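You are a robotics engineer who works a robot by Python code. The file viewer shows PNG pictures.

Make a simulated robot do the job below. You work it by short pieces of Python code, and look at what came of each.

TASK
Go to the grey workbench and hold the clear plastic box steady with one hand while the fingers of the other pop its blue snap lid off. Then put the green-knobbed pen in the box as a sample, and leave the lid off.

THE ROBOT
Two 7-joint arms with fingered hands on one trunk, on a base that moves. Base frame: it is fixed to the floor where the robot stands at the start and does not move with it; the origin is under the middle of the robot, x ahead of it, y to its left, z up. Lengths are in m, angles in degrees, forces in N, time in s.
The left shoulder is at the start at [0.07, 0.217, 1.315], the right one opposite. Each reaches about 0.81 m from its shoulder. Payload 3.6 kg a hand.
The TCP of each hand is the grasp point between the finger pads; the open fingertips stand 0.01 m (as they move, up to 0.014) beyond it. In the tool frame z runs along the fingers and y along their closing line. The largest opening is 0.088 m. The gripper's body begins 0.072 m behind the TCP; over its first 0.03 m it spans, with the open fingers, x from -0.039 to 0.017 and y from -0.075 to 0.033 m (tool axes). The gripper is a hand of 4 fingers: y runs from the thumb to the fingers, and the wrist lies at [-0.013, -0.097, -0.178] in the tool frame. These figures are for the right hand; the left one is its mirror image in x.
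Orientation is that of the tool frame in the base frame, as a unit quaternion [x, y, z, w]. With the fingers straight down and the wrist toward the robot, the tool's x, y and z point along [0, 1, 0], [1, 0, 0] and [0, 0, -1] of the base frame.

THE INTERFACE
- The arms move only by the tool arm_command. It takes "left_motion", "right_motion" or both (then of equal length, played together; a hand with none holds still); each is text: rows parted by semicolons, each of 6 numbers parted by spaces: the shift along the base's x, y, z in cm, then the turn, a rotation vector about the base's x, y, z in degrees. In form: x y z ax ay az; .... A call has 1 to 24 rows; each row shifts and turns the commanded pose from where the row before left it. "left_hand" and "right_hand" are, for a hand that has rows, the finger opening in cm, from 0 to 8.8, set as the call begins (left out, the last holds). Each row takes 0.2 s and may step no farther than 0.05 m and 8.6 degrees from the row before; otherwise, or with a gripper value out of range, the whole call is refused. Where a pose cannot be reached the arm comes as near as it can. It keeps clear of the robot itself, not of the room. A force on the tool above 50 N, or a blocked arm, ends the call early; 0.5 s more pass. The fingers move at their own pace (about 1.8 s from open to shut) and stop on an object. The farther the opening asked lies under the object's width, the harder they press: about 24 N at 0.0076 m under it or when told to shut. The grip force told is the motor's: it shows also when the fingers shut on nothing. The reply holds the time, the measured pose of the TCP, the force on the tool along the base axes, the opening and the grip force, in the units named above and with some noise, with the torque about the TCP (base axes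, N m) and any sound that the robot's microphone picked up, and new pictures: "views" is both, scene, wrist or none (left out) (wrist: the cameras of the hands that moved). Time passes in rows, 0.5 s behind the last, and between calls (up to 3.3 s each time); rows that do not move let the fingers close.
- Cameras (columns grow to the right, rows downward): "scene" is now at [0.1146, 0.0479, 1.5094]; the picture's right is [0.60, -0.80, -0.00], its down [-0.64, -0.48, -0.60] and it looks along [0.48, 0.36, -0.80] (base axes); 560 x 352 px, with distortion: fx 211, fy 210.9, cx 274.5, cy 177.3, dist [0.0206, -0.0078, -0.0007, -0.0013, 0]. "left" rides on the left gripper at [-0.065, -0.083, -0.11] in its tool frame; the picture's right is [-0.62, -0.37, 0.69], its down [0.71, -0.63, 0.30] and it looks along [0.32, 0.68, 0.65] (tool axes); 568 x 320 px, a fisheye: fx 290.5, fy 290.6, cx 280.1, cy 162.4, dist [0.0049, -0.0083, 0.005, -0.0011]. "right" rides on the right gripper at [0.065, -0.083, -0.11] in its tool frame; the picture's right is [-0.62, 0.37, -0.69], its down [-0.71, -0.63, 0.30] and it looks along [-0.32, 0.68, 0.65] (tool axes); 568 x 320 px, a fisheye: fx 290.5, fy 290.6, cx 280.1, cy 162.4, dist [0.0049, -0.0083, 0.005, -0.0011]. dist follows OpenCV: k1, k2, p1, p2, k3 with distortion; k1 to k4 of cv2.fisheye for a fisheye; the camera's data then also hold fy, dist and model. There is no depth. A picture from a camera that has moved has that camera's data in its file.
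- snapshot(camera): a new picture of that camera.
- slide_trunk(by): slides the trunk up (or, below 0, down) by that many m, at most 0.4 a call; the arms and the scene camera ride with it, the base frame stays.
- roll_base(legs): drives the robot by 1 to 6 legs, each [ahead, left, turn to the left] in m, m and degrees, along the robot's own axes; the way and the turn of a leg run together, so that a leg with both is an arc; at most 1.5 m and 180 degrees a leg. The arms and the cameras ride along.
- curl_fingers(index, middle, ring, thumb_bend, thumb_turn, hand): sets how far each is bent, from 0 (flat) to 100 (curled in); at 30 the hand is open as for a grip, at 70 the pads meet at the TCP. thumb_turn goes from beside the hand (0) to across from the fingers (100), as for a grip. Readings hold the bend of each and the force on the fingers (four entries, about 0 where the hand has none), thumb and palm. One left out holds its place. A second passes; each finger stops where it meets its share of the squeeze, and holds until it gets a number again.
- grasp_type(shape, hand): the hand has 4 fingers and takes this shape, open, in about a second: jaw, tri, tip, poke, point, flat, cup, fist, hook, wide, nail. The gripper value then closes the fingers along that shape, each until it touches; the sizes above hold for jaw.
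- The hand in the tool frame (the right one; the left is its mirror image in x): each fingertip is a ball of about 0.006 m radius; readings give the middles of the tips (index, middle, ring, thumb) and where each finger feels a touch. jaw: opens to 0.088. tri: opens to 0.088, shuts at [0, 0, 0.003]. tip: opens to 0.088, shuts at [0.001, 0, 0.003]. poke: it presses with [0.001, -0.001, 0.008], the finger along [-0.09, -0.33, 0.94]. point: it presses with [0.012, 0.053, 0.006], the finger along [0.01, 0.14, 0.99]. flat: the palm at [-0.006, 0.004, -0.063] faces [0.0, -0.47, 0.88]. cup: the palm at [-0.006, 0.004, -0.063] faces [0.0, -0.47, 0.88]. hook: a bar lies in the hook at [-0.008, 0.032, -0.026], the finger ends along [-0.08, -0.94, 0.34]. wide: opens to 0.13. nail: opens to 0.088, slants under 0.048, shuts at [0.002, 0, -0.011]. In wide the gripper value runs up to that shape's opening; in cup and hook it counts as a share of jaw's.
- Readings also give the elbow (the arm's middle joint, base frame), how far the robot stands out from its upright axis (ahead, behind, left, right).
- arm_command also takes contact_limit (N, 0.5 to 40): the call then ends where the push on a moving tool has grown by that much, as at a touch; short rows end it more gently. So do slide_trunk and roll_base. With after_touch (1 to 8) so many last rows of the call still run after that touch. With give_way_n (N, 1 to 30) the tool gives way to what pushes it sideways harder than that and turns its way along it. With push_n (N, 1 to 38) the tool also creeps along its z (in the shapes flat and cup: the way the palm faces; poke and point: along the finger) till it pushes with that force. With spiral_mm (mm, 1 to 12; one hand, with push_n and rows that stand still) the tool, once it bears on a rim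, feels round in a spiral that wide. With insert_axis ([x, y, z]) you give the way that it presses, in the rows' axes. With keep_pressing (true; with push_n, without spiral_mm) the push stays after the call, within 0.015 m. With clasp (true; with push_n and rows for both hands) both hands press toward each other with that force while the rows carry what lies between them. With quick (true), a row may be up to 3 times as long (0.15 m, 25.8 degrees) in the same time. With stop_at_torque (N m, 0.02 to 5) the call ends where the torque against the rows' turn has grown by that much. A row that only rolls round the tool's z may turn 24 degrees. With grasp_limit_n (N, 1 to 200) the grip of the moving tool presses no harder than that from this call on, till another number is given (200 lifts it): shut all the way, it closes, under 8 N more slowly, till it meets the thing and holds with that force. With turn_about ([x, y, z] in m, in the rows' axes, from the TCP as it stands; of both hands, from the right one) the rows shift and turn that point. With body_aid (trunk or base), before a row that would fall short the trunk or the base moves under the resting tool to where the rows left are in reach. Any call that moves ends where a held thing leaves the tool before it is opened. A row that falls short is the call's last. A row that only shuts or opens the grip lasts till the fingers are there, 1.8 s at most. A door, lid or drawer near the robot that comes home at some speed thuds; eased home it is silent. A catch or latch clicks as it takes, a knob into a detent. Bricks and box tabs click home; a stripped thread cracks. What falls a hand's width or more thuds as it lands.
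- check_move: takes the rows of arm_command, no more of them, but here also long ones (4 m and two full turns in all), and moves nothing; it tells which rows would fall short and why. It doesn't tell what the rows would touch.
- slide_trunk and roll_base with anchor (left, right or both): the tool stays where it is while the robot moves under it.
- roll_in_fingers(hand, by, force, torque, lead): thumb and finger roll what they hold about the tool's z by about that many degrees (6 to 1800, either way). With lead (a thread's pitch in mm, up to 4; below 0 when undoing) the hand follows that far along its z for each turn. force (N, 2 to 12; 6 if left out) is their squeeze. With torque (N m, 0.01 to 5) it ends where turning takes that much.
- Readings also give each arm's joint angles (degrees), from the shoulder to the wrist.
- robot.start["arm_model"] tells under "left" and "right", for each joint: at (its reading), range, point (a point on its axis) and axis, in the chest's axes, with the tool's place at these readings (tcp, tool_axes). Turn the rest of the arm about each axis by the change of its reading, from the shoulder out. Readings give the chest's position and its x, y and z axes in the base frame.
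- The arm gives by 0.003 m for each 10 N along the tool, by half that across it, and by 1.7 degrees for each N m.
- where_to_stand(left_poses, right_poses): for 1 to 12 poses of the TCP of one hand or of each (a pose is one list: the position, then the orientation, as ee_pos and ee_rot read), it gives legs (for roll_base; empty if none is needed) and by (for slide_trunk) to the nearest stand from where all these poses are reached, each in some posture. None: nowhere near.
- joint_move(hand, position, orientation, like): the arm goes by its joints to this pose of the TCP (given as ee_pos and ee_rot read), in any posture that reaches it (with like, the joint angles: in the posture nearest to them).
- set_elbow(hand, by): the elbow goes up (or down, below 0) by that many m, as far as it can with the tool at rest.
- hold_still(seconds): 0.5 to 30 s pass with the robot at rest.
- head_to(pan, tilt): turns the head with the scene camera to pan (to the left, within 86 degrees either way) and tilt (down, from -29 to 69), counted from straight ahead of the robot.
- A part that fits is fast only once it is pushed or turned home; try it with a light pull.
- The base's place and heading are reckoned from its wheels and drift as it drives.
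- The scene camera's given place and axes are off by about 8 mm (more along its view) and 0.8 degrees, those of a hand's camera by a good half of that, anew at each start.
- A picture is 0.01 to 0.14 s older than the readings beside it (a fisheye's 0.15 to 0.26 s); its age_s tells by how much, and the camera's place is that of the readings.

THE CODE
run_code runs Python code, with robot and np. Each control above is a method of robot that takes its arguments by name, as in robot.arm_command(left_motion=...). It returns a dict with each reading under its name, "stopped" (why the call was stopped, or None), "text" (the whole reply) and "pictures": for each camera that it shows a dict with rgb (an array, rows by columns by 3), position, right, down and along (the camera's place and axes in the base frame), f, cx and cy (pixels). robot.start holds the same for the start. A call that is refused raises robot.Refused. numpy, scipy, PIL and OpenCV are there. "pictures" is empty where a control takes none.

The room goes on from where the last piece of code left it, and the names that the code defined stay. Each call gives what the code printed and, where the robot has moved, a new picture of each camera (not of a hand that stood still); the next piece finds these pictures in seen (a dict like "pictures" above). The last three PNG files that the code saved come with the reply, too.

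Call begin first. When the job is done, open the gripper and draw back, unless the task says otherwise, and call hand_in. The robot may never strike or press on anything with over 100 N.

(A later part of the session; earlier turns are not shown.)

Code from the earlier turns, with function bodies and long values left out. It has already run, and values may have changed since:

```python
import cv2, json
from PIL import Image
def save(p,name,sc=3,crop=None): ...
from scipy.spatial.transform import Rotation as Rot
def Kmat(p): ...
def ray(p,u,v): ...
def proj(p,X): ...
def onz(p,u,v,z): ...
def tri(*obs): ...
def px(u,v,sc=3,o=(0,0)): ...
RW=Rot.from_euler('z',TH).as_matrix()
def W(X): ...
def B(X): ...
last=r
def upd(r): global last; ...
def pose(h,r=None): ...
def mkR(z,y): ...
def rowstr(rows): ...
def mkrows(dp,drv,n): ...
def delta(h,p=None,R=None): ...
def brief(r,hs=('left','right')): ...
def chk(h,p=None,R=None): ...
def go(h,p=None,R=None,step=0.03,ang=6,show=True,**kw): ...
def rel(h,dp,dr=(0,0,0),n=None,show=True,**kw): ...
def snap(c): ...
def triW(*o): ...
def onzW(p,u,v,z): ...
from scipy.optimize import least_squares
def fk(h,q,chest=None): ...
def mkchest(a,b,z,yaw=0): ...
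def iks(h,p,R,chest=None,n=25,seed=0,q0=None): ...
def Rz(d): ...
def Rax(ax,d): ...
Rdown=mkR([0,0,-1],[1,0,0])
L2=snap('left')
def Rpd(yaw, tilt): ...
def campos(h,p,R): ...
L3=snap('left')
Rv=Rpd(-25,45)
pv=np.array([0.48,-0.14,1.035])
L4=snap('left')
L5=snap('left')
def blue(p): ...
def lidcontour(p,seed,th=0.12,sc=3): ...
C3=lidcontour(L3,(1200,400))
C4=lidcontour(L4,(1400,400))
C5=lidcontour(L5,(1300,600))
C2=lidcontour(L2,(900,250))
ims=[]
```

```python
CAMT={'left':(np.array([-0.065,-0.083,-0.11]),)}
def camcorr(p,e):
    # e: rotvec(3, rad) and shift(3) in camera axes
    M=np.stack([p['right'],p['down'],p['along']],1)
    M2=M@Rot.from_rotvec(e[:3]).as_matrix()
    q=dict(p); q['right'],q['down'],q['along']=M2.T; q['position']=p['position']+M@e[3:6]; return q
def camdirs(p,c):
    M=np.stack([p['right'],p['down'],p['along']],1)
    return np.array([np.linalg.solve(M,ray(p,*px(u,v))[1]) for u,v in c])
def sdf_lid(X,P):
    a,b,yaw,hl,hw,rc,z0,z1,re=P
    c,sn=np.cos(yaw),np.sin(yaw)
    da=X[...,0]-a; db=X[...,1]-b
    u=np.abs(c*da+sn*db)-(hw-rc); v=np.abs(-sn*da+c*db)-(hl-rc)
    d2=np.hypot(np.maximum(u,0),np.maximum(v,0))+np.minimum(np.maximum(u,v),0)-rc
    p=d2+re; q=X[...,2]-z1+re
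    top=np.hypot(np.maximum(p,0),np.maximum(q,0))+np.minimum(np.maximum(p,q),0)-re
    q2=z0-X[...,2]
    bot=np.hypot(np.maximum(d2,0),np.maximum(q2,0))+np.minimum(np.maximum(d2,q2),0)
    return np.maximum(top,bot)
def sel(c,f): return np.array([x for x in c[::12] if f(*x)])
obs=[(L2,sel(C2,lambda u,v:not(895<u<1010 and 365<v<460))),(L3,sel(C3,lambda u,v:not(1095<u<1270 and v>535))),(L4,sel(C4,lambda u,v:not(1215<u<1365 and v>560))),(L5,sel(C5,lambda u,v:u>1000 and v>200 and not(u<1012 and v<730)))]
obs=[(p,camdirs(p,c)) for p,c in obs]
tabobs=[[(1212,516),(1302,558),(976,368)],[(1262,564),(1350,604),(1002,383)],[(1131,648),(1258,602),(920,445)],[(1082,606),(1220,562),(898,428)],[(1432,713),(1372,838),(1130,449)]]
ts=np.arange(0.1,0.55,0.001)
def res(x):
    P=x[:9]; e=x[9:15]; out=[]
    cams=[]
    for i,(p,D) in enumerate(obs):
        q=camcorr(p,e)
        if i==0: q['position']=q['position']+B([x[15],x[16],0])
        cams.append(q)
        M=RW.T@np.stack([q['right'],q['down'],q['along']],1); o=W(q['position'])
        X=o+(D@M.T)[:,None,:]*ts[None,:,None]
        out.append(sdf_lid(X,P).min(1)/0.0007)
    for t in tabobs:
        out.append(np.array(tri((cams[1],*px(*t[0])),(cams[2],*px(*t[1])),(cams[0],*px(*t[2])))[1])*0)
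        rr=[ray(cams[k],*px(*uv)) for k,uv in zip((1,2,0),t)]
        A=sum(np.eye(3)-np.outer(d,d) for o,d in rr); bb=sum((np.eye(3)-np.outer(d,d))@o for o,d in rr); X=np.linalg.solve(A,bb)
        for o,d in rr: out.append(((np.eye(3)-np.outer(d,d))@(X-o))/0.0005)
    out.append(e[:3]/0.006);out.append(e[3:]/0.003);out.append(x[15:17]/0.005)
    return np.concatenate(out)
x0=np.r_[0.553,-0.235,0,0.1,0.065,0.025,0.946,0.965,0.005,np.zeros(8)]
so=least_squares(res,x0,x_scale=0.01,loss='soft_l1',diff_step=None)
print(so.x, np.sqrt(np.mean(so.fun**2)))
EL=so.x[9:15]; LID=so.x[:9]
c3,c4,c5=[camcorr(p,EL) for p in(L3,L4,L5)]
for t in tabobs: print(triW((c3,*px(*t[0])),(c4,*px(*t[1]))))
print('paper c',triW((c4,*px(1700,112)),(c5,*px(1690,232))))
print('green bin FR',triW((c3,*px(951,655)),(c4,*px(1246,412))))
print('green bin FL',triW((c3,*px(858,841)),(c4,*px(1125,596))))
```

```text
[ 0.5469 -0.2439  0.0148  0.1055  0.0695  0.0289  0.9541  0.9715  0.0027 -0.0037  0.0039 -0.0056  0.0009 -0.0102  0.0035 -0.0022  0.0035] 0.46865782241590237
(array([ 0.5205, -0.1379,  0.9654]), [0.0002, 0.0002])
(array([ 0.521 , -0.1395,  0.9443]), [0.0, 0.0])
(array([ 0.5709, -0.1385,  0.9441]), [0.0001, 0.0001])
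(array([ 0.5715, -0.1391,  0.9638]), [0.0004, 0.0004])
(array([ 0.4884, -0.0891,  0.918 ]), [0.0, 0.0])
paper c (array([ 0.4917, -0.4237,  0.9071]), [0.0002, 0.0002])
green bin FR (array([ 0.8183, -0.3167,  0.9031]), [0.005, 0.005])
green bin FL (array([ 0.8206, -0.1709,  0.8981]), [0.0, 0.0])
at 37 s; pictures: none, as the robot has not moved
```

```python
def tipsW(h,r=None):
    r=r or last; p,R=pose(h,r); return p+np.array(r[h+'_fingertips'])@R.T
def draw(p,pts,name=None,sc=3,rad=None,col=(255,255,0),im=None):
    if im is None: im=cv2.resize(np.ascontiguousarray(p['rgb']),None,fx=sc,fy=sc,interpolation=cv2.INTER_CUBIC)
    pts=np.atleast_2d(pts); Xb=pts@RW.T
    uv=(proj(p,Xb)+.5)*sc-.5
    for X,(u,v) in zip(Xb,uv):
        if not np.isfinite(u+v) or abs(u)+abs(v)>1e5: continue
        rr=1 if rad is None else int(round(rad/np.linalg.norm(X-p['position'])*p['f']*sc))
        cv2.circle(im,(int(round(u)),int(round(v))),rr,col,1)
    if name: Image.fromarray(im).save(name)
    return im
im=draw(L5,tipsW('left'),rad=0.006,sc=4)
im=draw(c5,tipsW('left'),rad=0.006,col=(255,0,0),im=im,sc=4)
im=draw(L5,tipsW('right'),rad=0.006,sc=4,im=im)
im=draw(c5,tipsW('right'),rad=0.006,col=(255,0,0),im=im,sc=4)
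Image.fromarray(im[:,:1500]).save('a.png')
p,R=pose('left'); print(R.T@(W(L5['position'])-p))
```

```text
[-0.0643 -0.0823 -0.107 ]
at 37 s; pictures: a.png
```

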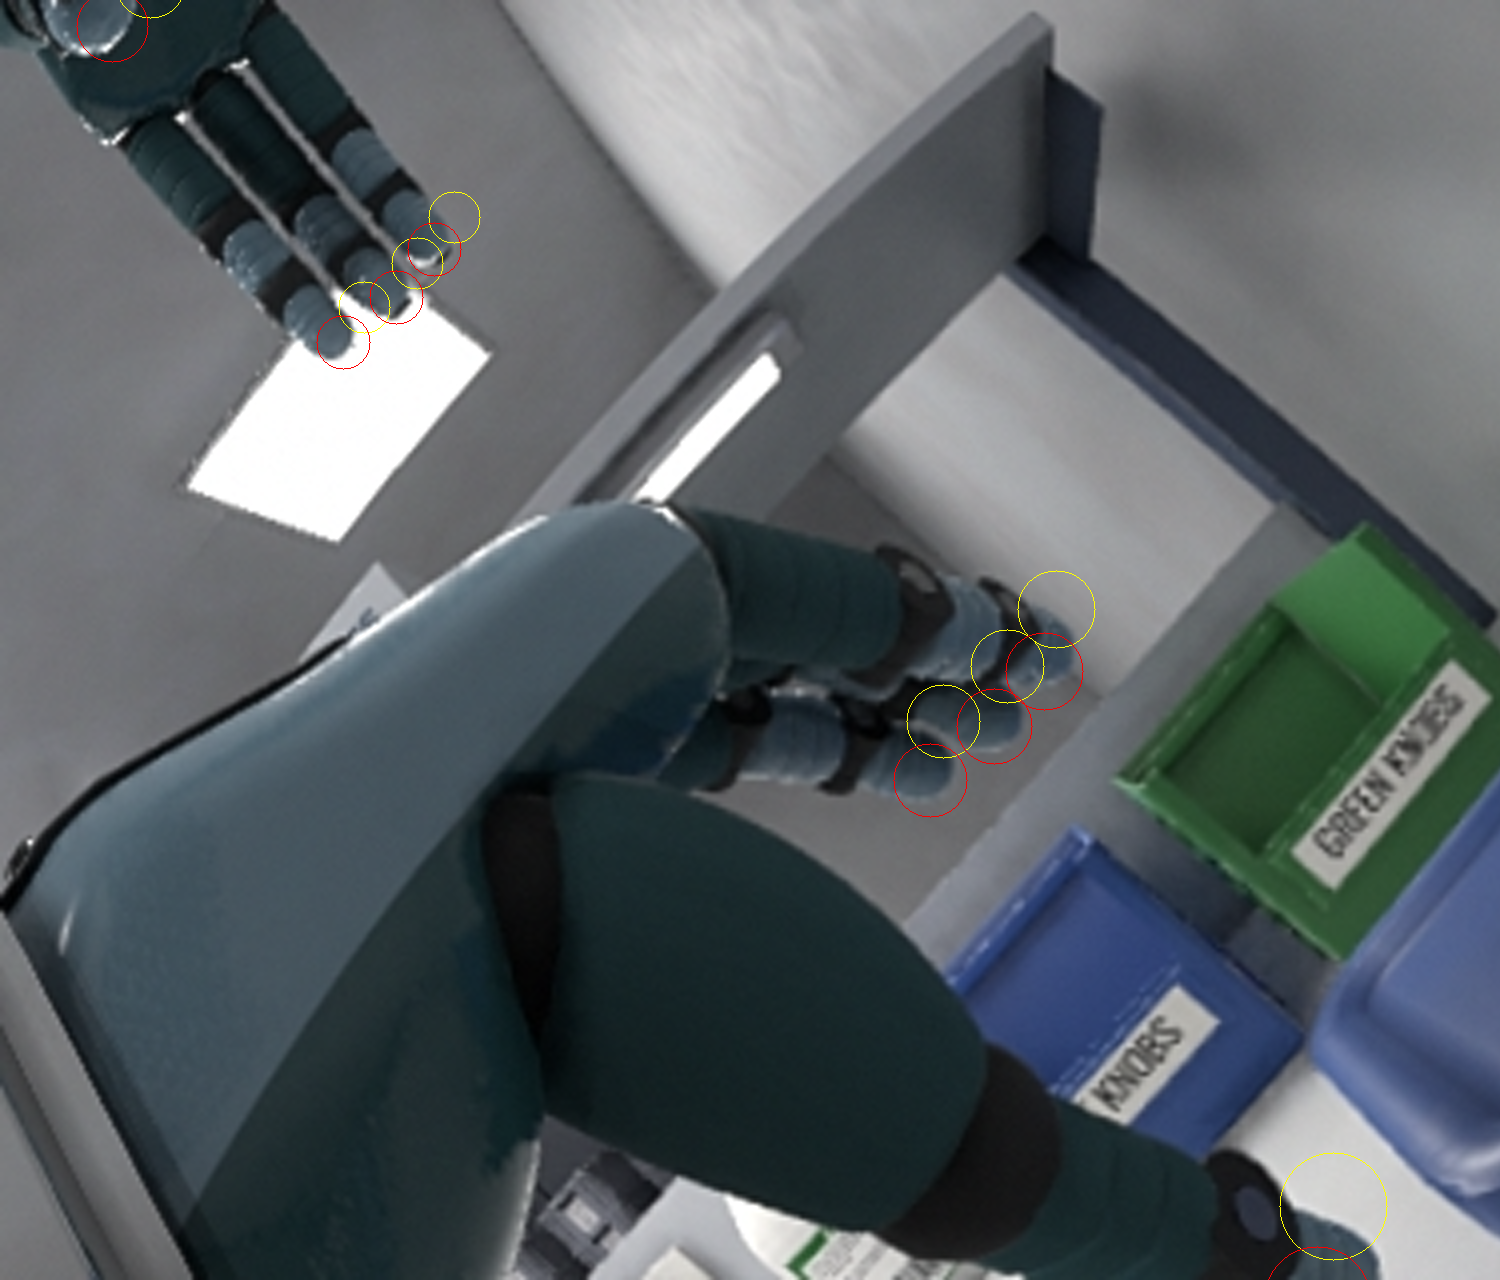

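```python
TL=tipsW('left');TR=tipsW('right')
tipobs=list(zip(TL,[(1042,655),(989,716),(922,764),(1327,1268)]))+list(zip(TR,[(329,335),(384,292),(425,241),(92,12)]))
def res2(x):
    q=camcorr(L5,x[9:15]); o=[res(x)]
    for i,(X,uv) in enumerate(tipobs):
        oo,d=ray(q,*px(*uv,sc=4)); o.append(((np.eye(3)-np.outer(d,d))@(B(X)-oo))/(0.0005 if i<4 else 0.0012))
    return np.concatenate(o)
so=least_squares(res2,so.x,x_scale=0.01,loss='soft_l1')
print(so.x, np.sqrt(np.mean(so.fun**2)))
EL=so.x[9:15]; LID=so.x[:9]
c3,c4,c5=[camcorr(p,EL) for p in(L3,L4,L5)]
for t in tabobs: print(triW((c3,*px(*t[0])),(c4,*px(*t[1]))))
print('paper c',triW((c4,*px(1700,112)),(c5,*px(1690,232))))
def enh(p,crop,name,sc=5):
    im=p['rgb'][crop[1]:crop[3],crop[0]:crop[2]].astype(float)
    im=np.clip((im-70)*2.2,0,255).astype(np.uint8)
    im=cv2.resize(im,None,fx=sc,fy=sc,interpolation=cv2.INTER_CUBIC); Image.fromarray(im).save(name)
enh(L3,(320,50,520,260),'a.png');enh(L4,(368,20,568,240),'b.png');enh(L5,(318,70,568,320),'c.png')
```

```text
[ 0.5476 -0.243   0.0136  0.1053  0.0693  0.0291  0.9524  0.9695  0.0023 -0.0029  0.0052 -0.0056  0.0017 -0.008   0.0049 -0.0018  0.0027] 0.532162907363867
(array([ 0.5213, -0.137 ,  0.9637]), [0.0001, 0.0001])
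(array([ 0.5218, -0.1386,  0.9427]), [0.0001, 0.0001])
(array([ 0.5713, -0.1376,  0.9425]), [0.0, 0.0])
(array([ 0.5719, -0.1382,  0.9622]), [0.0004, 0.0004])
(array([ 0.4893, -0.0884,  0.9166]), [0.0002, 0.0002])
paper c (array([ 0.4924, -0.4223,  0.9054]), [0.0002, 0.0002])
at 37 s; pictures: a.png, b.png, c.png
```

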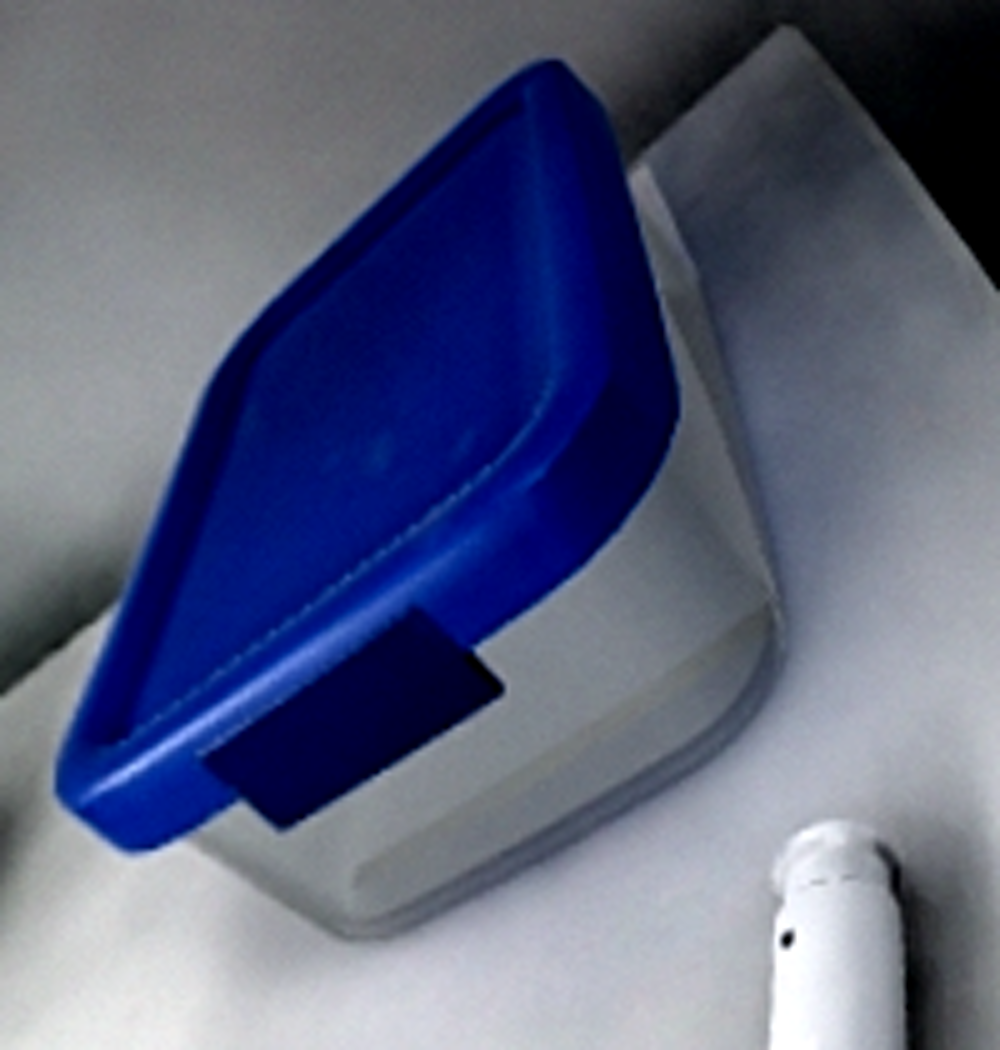

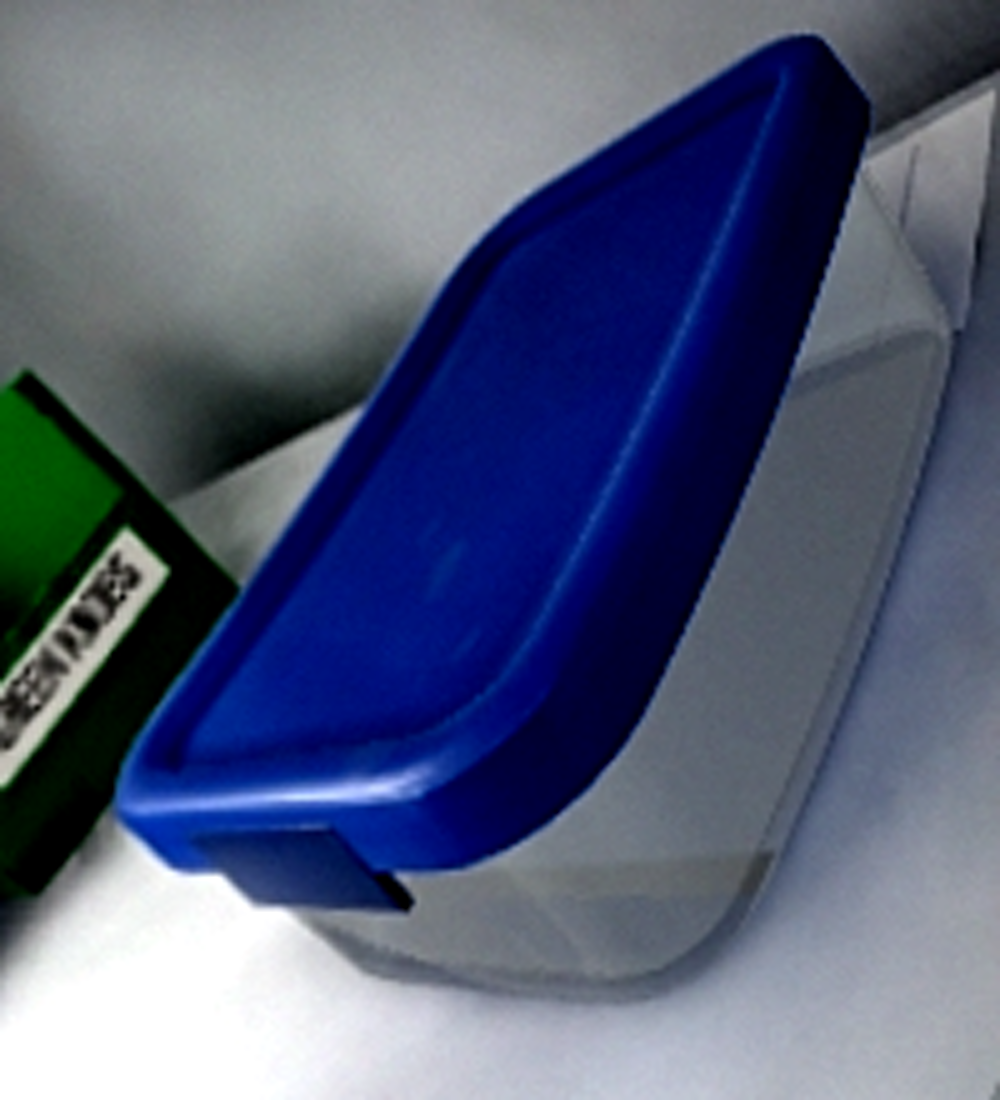

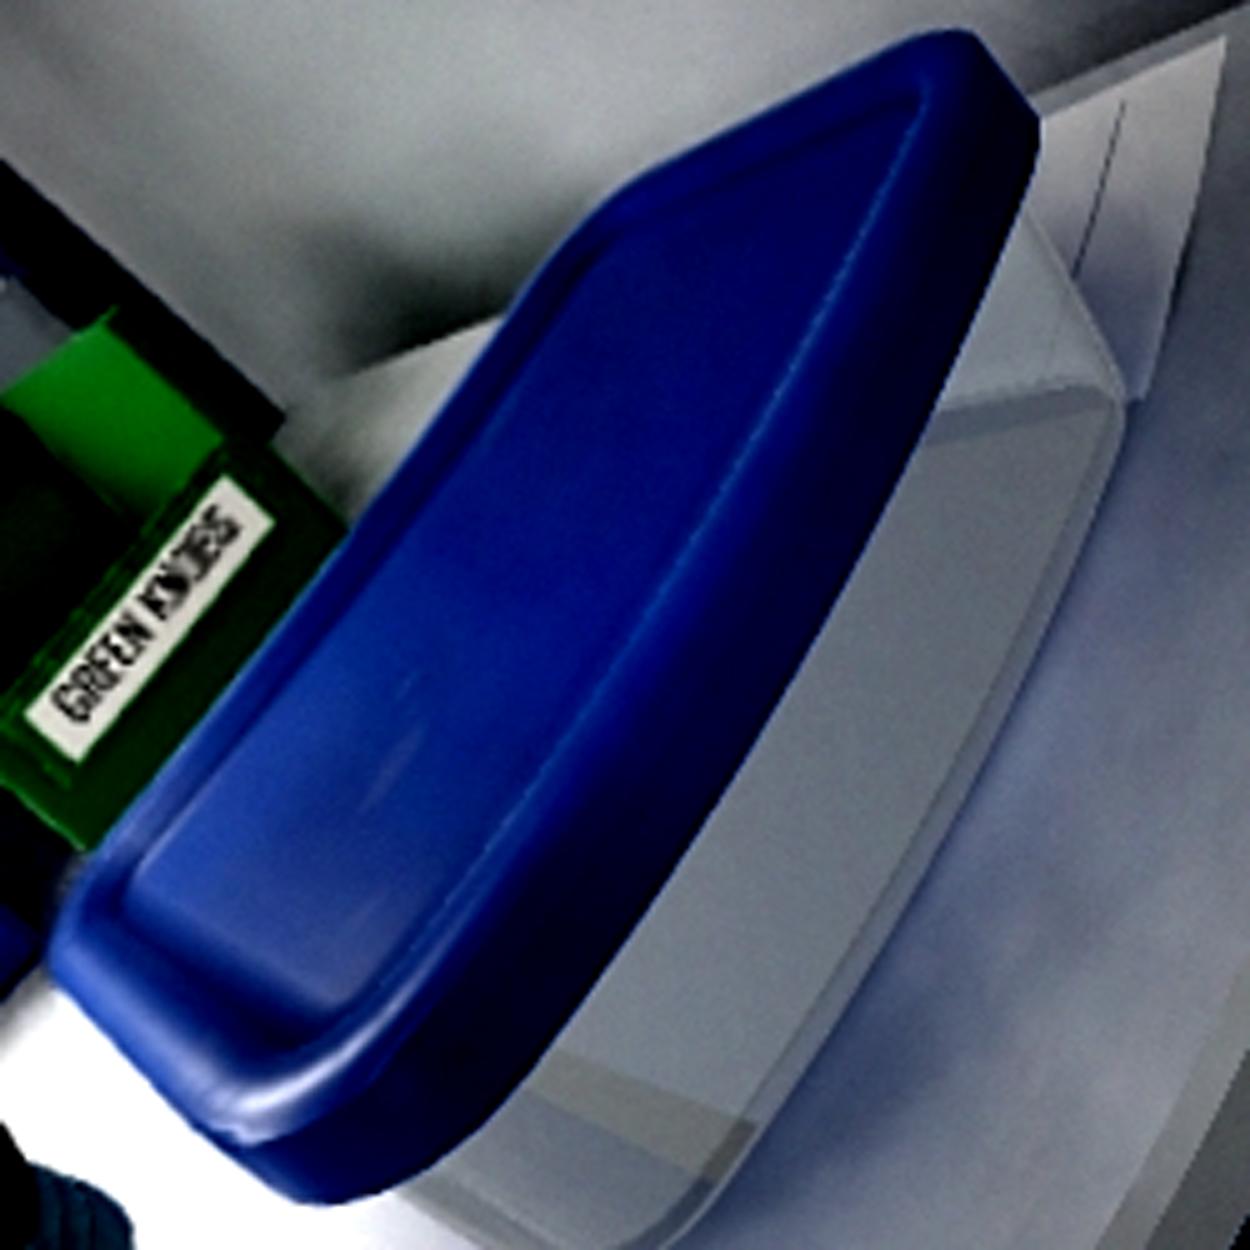

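```python
ZT=0.903
for uv in[(1125,420),(1060,600),(960,820),(760,1140),(670,1248)]: print('L5',onzW(c5,*px(*uv,5,(318,70)),ZT))
for uv in[(350,938),(400,936),(560,850),(700,768),(760,712),(785,640)]: print('L3',onzW(c3,*px(*uv,5,(320,50)),ZT))
for uv in[(380,978),(500,992),(640,998),(720,950),(800,820),(900,550),(948,350)]: print('L4',onzW(c4,*px(*uv,5,(368,20)),ZT))
def rrect(a,b,yaw,hl,hw,rc,z,n=200):
    pts=[]
    for (sa,sb,t0) in[(1,1,0),(-1,1,90),(-1,-1,180),(1,-1,270)]:
        for t in np.radians(np.linspace(t0,t0+90,12)):
            pts.append([sa*(hw-rc)+rc*np.cos(t),sb*(hl-rc)+rc*np.sin(t)])
    pts=np.array(pts+pts[:1]); d=np.r_[0,np.cumsum(np.linalg.norm(np.diff(pts,axis=0),axis=1))]; u=np.linspace(0,d[-1],n)
    x=np.interp(u,d,pts[:,0]);y=np.interp(u,d,pts[:,1]);c,sn=np.cos(yaw),np.sin(yaw)
    return np.stack([a+c*x-sn*y,b+sn*x+c*y,np.full(n,z)],1)
ims=[]
for c in(c3,c4,c5):
    im=draw(c,rrect(*LID[:3],0.092,0.056,0.02,ZT))
    im=draw(c,rrect(*LID[:3],0.098,0.062,0.024,0.952),im=im,col=(255,0,0))
    ims.append(im[:,950:])
Image.fromarray(np.hstack(ims)).save('a.png')
```

```text
L5 [ 0.4909 -0.318   0.903 ]
L5 [ 0.4889 -0.2796  0.903 ]
L5 [ 0.4872 -0.2386  0.903 ]
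L5 [ 0.4873 -0.1838  0.903 ]
L5 [ 0.4889 -0.1648  0.903 ]
L3 [ 0.5939 -0.1532  0.903 ]
L3 [ 0.5793 -0.1464  0.903 ]
L3 [ 0.5407 -0.1469  0.903 ]
L3 [ 0.5099 -0.1475  0.903 ]
L3 [ 0.4968 -0.1522  0.903 ]
L3 [ 0.4897 -0.1659  0.903 ]
L4 [ 0.5806 -0.1495  0.903 ]
L4 [ 0.5404 -0.1496  0.903 ]
L4 [ 0.5033 -0.1515  0.903 ]
L4 [ 0.4907 -0.1621  0.903 ]
L4 [ 0.4864 -0.1891  0.903 ]
L4 [ 0.4875 -0.2536  0.903 ]
L4 [ 0.491  -0.3152  0.903 ]
at 37 s; pictures: none, as the robot has not moved
```

View /workdir/runs/start0/a.png

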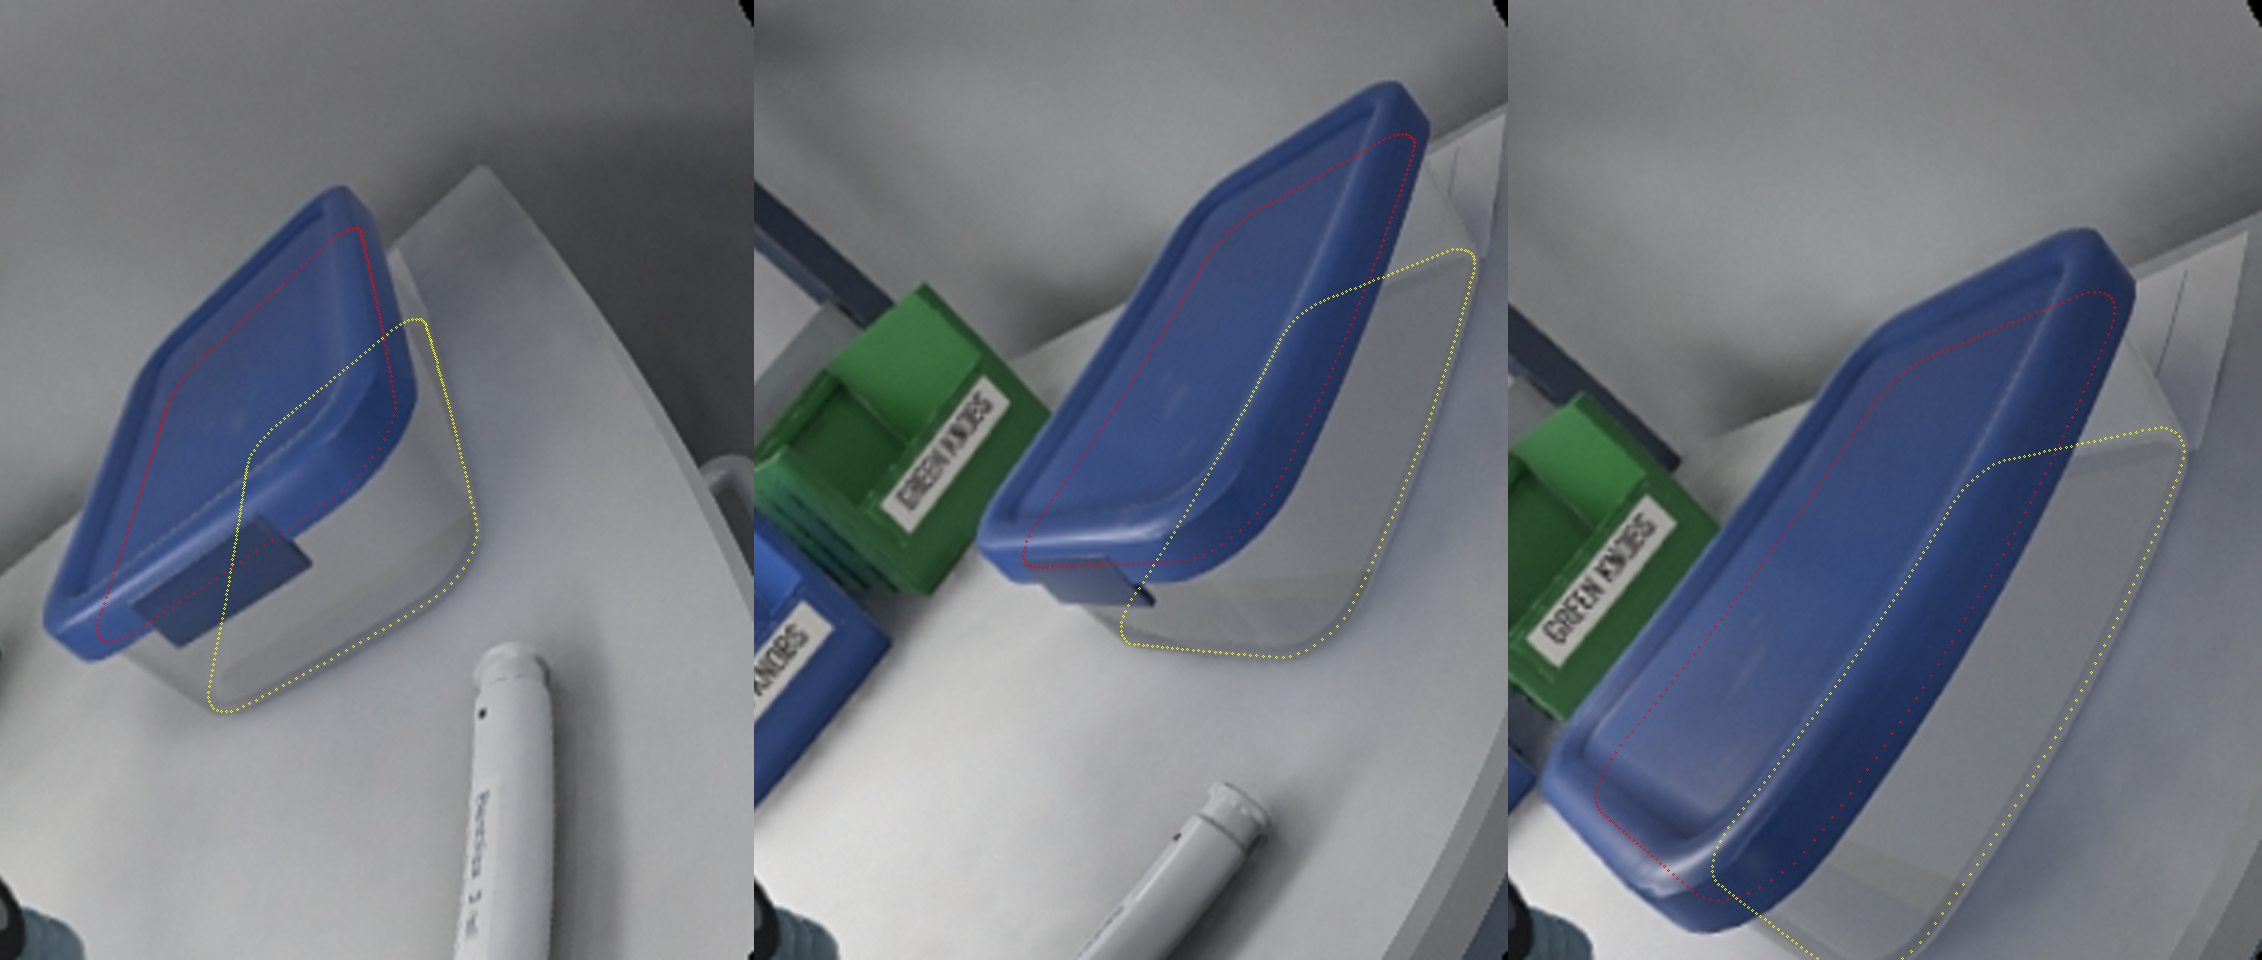

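```python
Rv=Rpd(-35,68); pv=np.array([0.425,-0.17,0.985])
print(campos('left',pv,Rv), pv+Rv@np.array([0.013,-0.097,-0.178]), pv+Rv@np.array([0,-0.057,0]))
chk('left',pv,Rv)
Rv2=Rpd(-50,68); pv2=np.array([0.43,-0.16,0.985])
print(campos('left',pv2,Rv2), pv2+Rv2@np.array([0.013,-0.097,-0.178]))
chk('left',pv2,Rv2)
```

```text
[ 0.2787 -0.1469  0.9493] [ 0.2675 -0.0438  0.9617] [ 0.4075 -0.1578  0.9322]
every row is in reach
left fingertips at the last pose, as now bent (base frame): [[0.471, 0.081, 1.029], [0.473, 0.095, 1.03], [0.471, 0.109, 1.031], [0.433, 0.088, 0.938]]
[ 0.2947 -0.0998  0.9493] [0.3105 0.0026 0.9617]
every row is in reach
left fingertips at the last pose, as now bent (base frame): [[0.468, 0.087, 1.029], [0.473, 0.1, 1.03], [0.475, 0.114, 1.031], [0.433, 0.103, 0.938]]
at 37 s; pictures: scene
```

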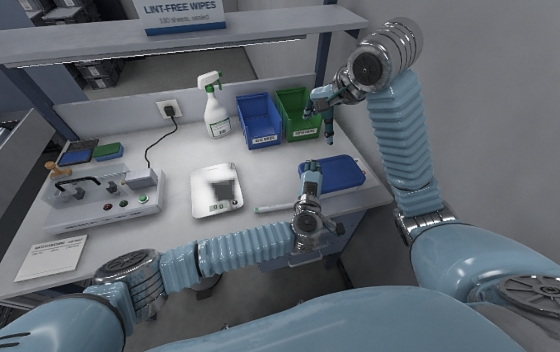

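```python
r=go('left',[0.425,-0.16,1.03],Rv,step=0.02,contact_limit=6)
r=go('left',pv,Rv,step=0.02,contact_limit=6)
L6=snap('left');save(L6,'a.png')
```

```text
left p [ 0.4269 -0.16    1.0293] z [ 0.76 -0.53 -0.38] y [ 0.31 -0.22  0.92] F [ 0.1 -0.3  0.1] open 0.0876 grip 0.2 ff [0.1, 0.0, 0.1, 0.0, 0.0, 0.0]
    q [45.5, 0.5, -103.5, 81.3, 110.6, 64.7, -64.0] elb [0.262 0.27  1.114] bend [30.0, 30.0, 30.0, 30.0, 97.0]
   > left joints allow a turn about the tool's z of: [110.0, -20.0]
   > stops so far: 1
left p [ 0.4248 -0.1702  0.9863] z [ 0.76 -0.53 -0.37] y [ 0.3  -0.21  0.93] F [-0.6  0.5  0.3] open 0.0876 grip 0.0 ff [0.1, 0.1, 0.0, 0.1, 0.1, 0.1]
    q [37.5, -4.0, -100.6, 68.3, 99.5, 62.1, -56.4] elb [0.234 0.249 1.094] bend [30.0, 30.0, 30.0, 30.0, 97.0]
   > left joints allow a turn about the tool's z of: [110.0, 0.0]
   > stops so far: 1
at 42 s; pictures: scene, left, a.png
```

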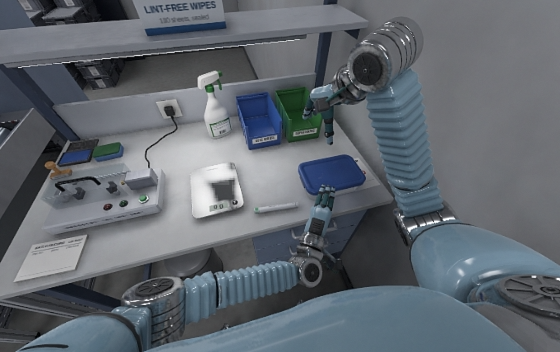

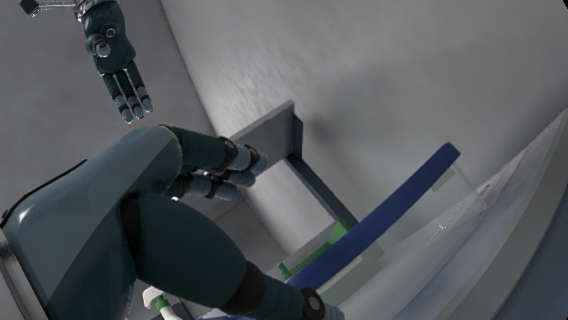

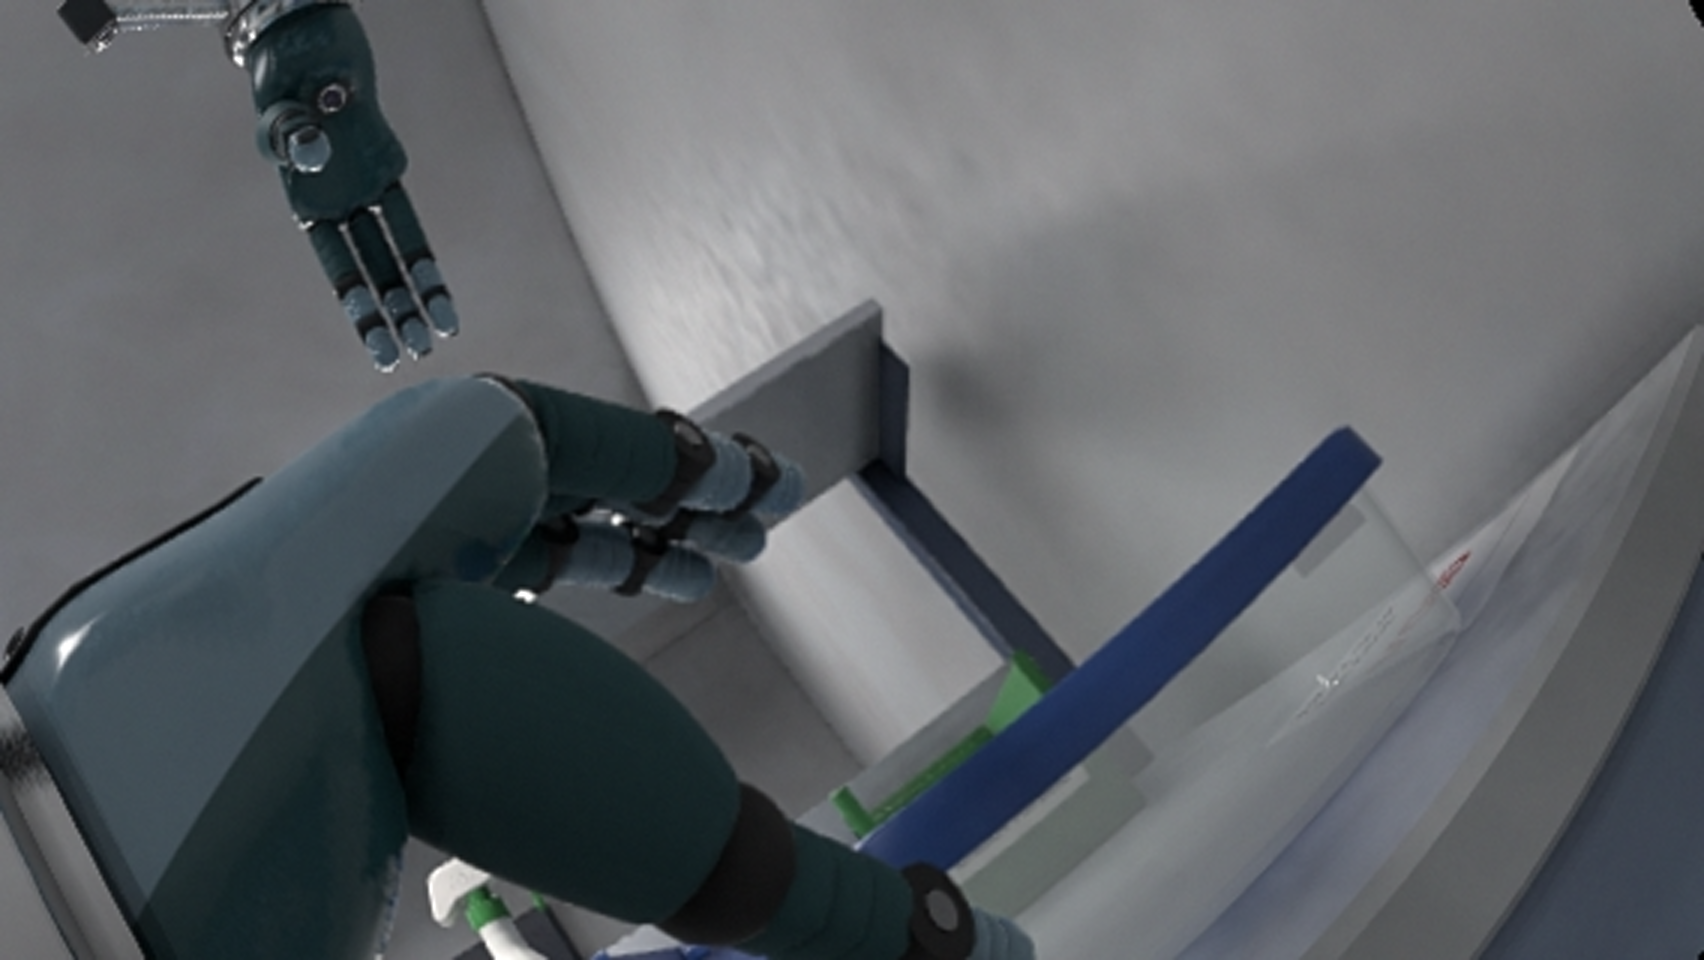

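```python
r=go('left',[0.425,-0.14,1.05],Rv,step=0.02)
r=go('left',[0.48,0.02,1.10],Rpd(-50,50),step=0.02)
chk('left',[0.56,0.0,1.22],Rpd(-80,40))
print(campos('left',[0.56,0.0,1.22],Rpd(-80,40)))
```

```text
left p [ 0.4239 -0.1397  1.0495] z [ 0.76 -0.53 -0.38] y [ 0.31 -0.21  0.93] F [-0.1 -0.7 -0.2] open 0.0876 grip 0.0 ff [0.0, 0.0, 0.0, 0.0, 0.0, 0.0]
    q [36.4, 7.0, -92.0, 89.6, 103.3, 56.2, -70.4] elb [0.234 0.301 1.092] bend [30.0, 30.0, 30.0, 30.0, 97.0]
   > left joints allow a turn about the tool's z of: [120.0, -40.0]
   > stops so far: 1
left p [0.4816 0.019  1.0991] z [ 0.5  -0.59 -0.64] y [ 0.41 -0.49  0.77] F [-0.  -0.4 -0.8] open 0.0876 grip 0.0 ff [0.0, 0.0, 0.0, 0.0, 0.1, 0.1]
    q [56.4, 45.8, -87.3, 117.6, 138.0, 23.8, -76.6] elb [0.25  0.476 1.196] bend [30.0, 30.0, 30.0, 30.0, 97.0]
   > left joints allow a turn about the tool's z of: [310.0, -120.0]
   > stops so far: 1
every row is in reach
left fingertips at the last pose, as now bent (base frame): [[0.494, 0.27, 1.25], [0.505, 0.279, 1.25], [0.514, 0.29, 1.252], [0.445, 0.33, 1.187]]
[0.4727 0.121  1.2509]
at 46 s; pictures: scene, left
```

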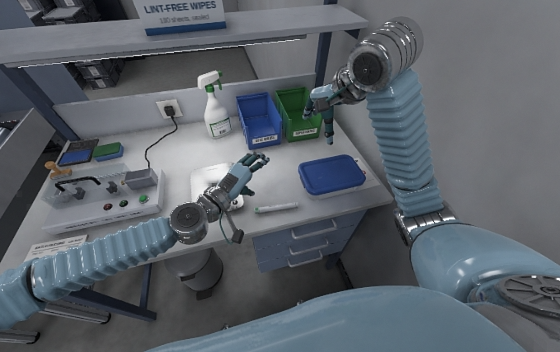

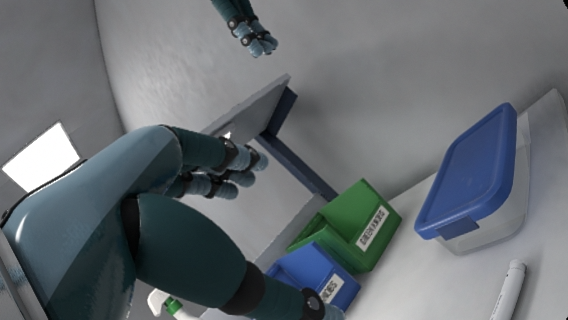

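```python
r=go('left',[0.56,0.0,1.22],Rpd(-75,42))
def toolview(p,h,r,xplane=0.0,ppm=4000,yr=(-0.12,0.11),zr=(-0.15,0.03)):
    P,R=pose(h,r)
    ys=np.arange(yr[0],yr[1],1/ppm); zs=np.arange(zr[0],zr[1],1/ppm)
    Y,Z=np.meshgrid(ys,zs); X=np.stack([np.full_like(Y,xplane),Y,Z],-1).reshape(-1,3)@R.T+P
    uv=proj(p,X@RW.T).reshape(*Y.shape,2).astype(np.float32)
    im=cv2.remap(p['rgb'],uv[...,0],uv[...,1],cv2.INTER_CUBIC)
    im=np.clip((im/255.)**0.7*255,0,255).astype(np.uint8)
    for y in np.arange(-0.1,0.11,0.02):
        u=int((y-yr[0])*ppm); cv2.line(im,(u,0),(u,im.shape[0]),(255,255,0) if abs(y)<1e-6 else (200,200,120),1); cv2.putText(im,'%d'%round(y*1000),(u+2,12),0,0.4,(255,255,0))
    for z in np.arange(-0.14,0.03,0.02):
        v=int((z-zr[0])*ppm); cv2.line(im,(0,v),(im.shape[1],v),(255,255,0) if abs(z)<1e-6 else (200,200,120),1); cv2.putText(im,'%d'%round(z*1000),(2,v-2),0,0.4,(255,255,0))
    for t in r[h+'_fingertips']: cv2.circle(im,(int((t[1]-yr[0])*ppm),int((t[2]-zr[0])*ppm)),int(0.006*ppm),(255,0,0),1)
    return im
ims=[]
for sh in('jaw','hook','wide','nail'):
    r=upd(robot.grasp_type(shape=sh,hand='right')); p=camcorr(snap('left'),EL)
    print(sh,r['right_fingertips'],r['right_bend'],r['right_opening'])
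    ims.append(toolview(p,'right',r))
Image.fromarray(np.vstack([np.hstack(ims[:2]),np.hstack(ims[2:])])).save('a.png')
```

```text
left p [0.5584 0.0007 1.2187] z [ 0.17 -0.65 -0.74] y [ 0.19 -0.72  0.67] F [0.3 0.6 0.2] open 0.0876 grip 0.0 ff [0.0, 0.1, 0.1, 0.1, 0.1, 0.0]
    q [79.4, 34.9, -81.0, 89.9, 137.2, -25.1, -57.5] elb [0.309 0.433 1.275] bend [30.0, 30.0, 30.0, 30.0, 97.0]
   > left joints allow a turn about the tool's z of: [130.0, -50.0]
   > stops so far: 1
jaw [[0.0047, 0.0487, 0.0015], [-0.0098, 0.0492, 0.0027], [-0.0225, 0.0495, -0.0002], [-0.0008, -0.05, 0.0012]] [30.0, 30.0, 30.0, 30.0, 97.0] 0.0878
hook [[0.0073, 0.0298, -0.0119], [-0.0095, 0.0333, -0.0074], [-0.0243, 0.0279, -0.0123], [0.0402, 0.0416, -0.0366]] [56.0, 49.0, 55.0, 35.0, 17.0] 0.04
wide [[0.0048, 0.0679, -0.0112], [-0.0091, 0.068, -0.0104], [-0.023, 0.0669, -0.0112], [0.0069, -0.0651, -0.0086]] [16.0, 17.0, 16.0, 0.0, 78.0] 0.1085
nail [[0.0004, 0.0498, 0.0018], [-0.0071, -0.0036, -0.0381], [-0.0226, -0.0054, -0.0446], [0.0008, -0.0517, 0.0009]] [30.0, 91.0, 93.0, 33.0, 97.0] 0.0788
at 52 s; pictures: scene, right, left, a.png
```

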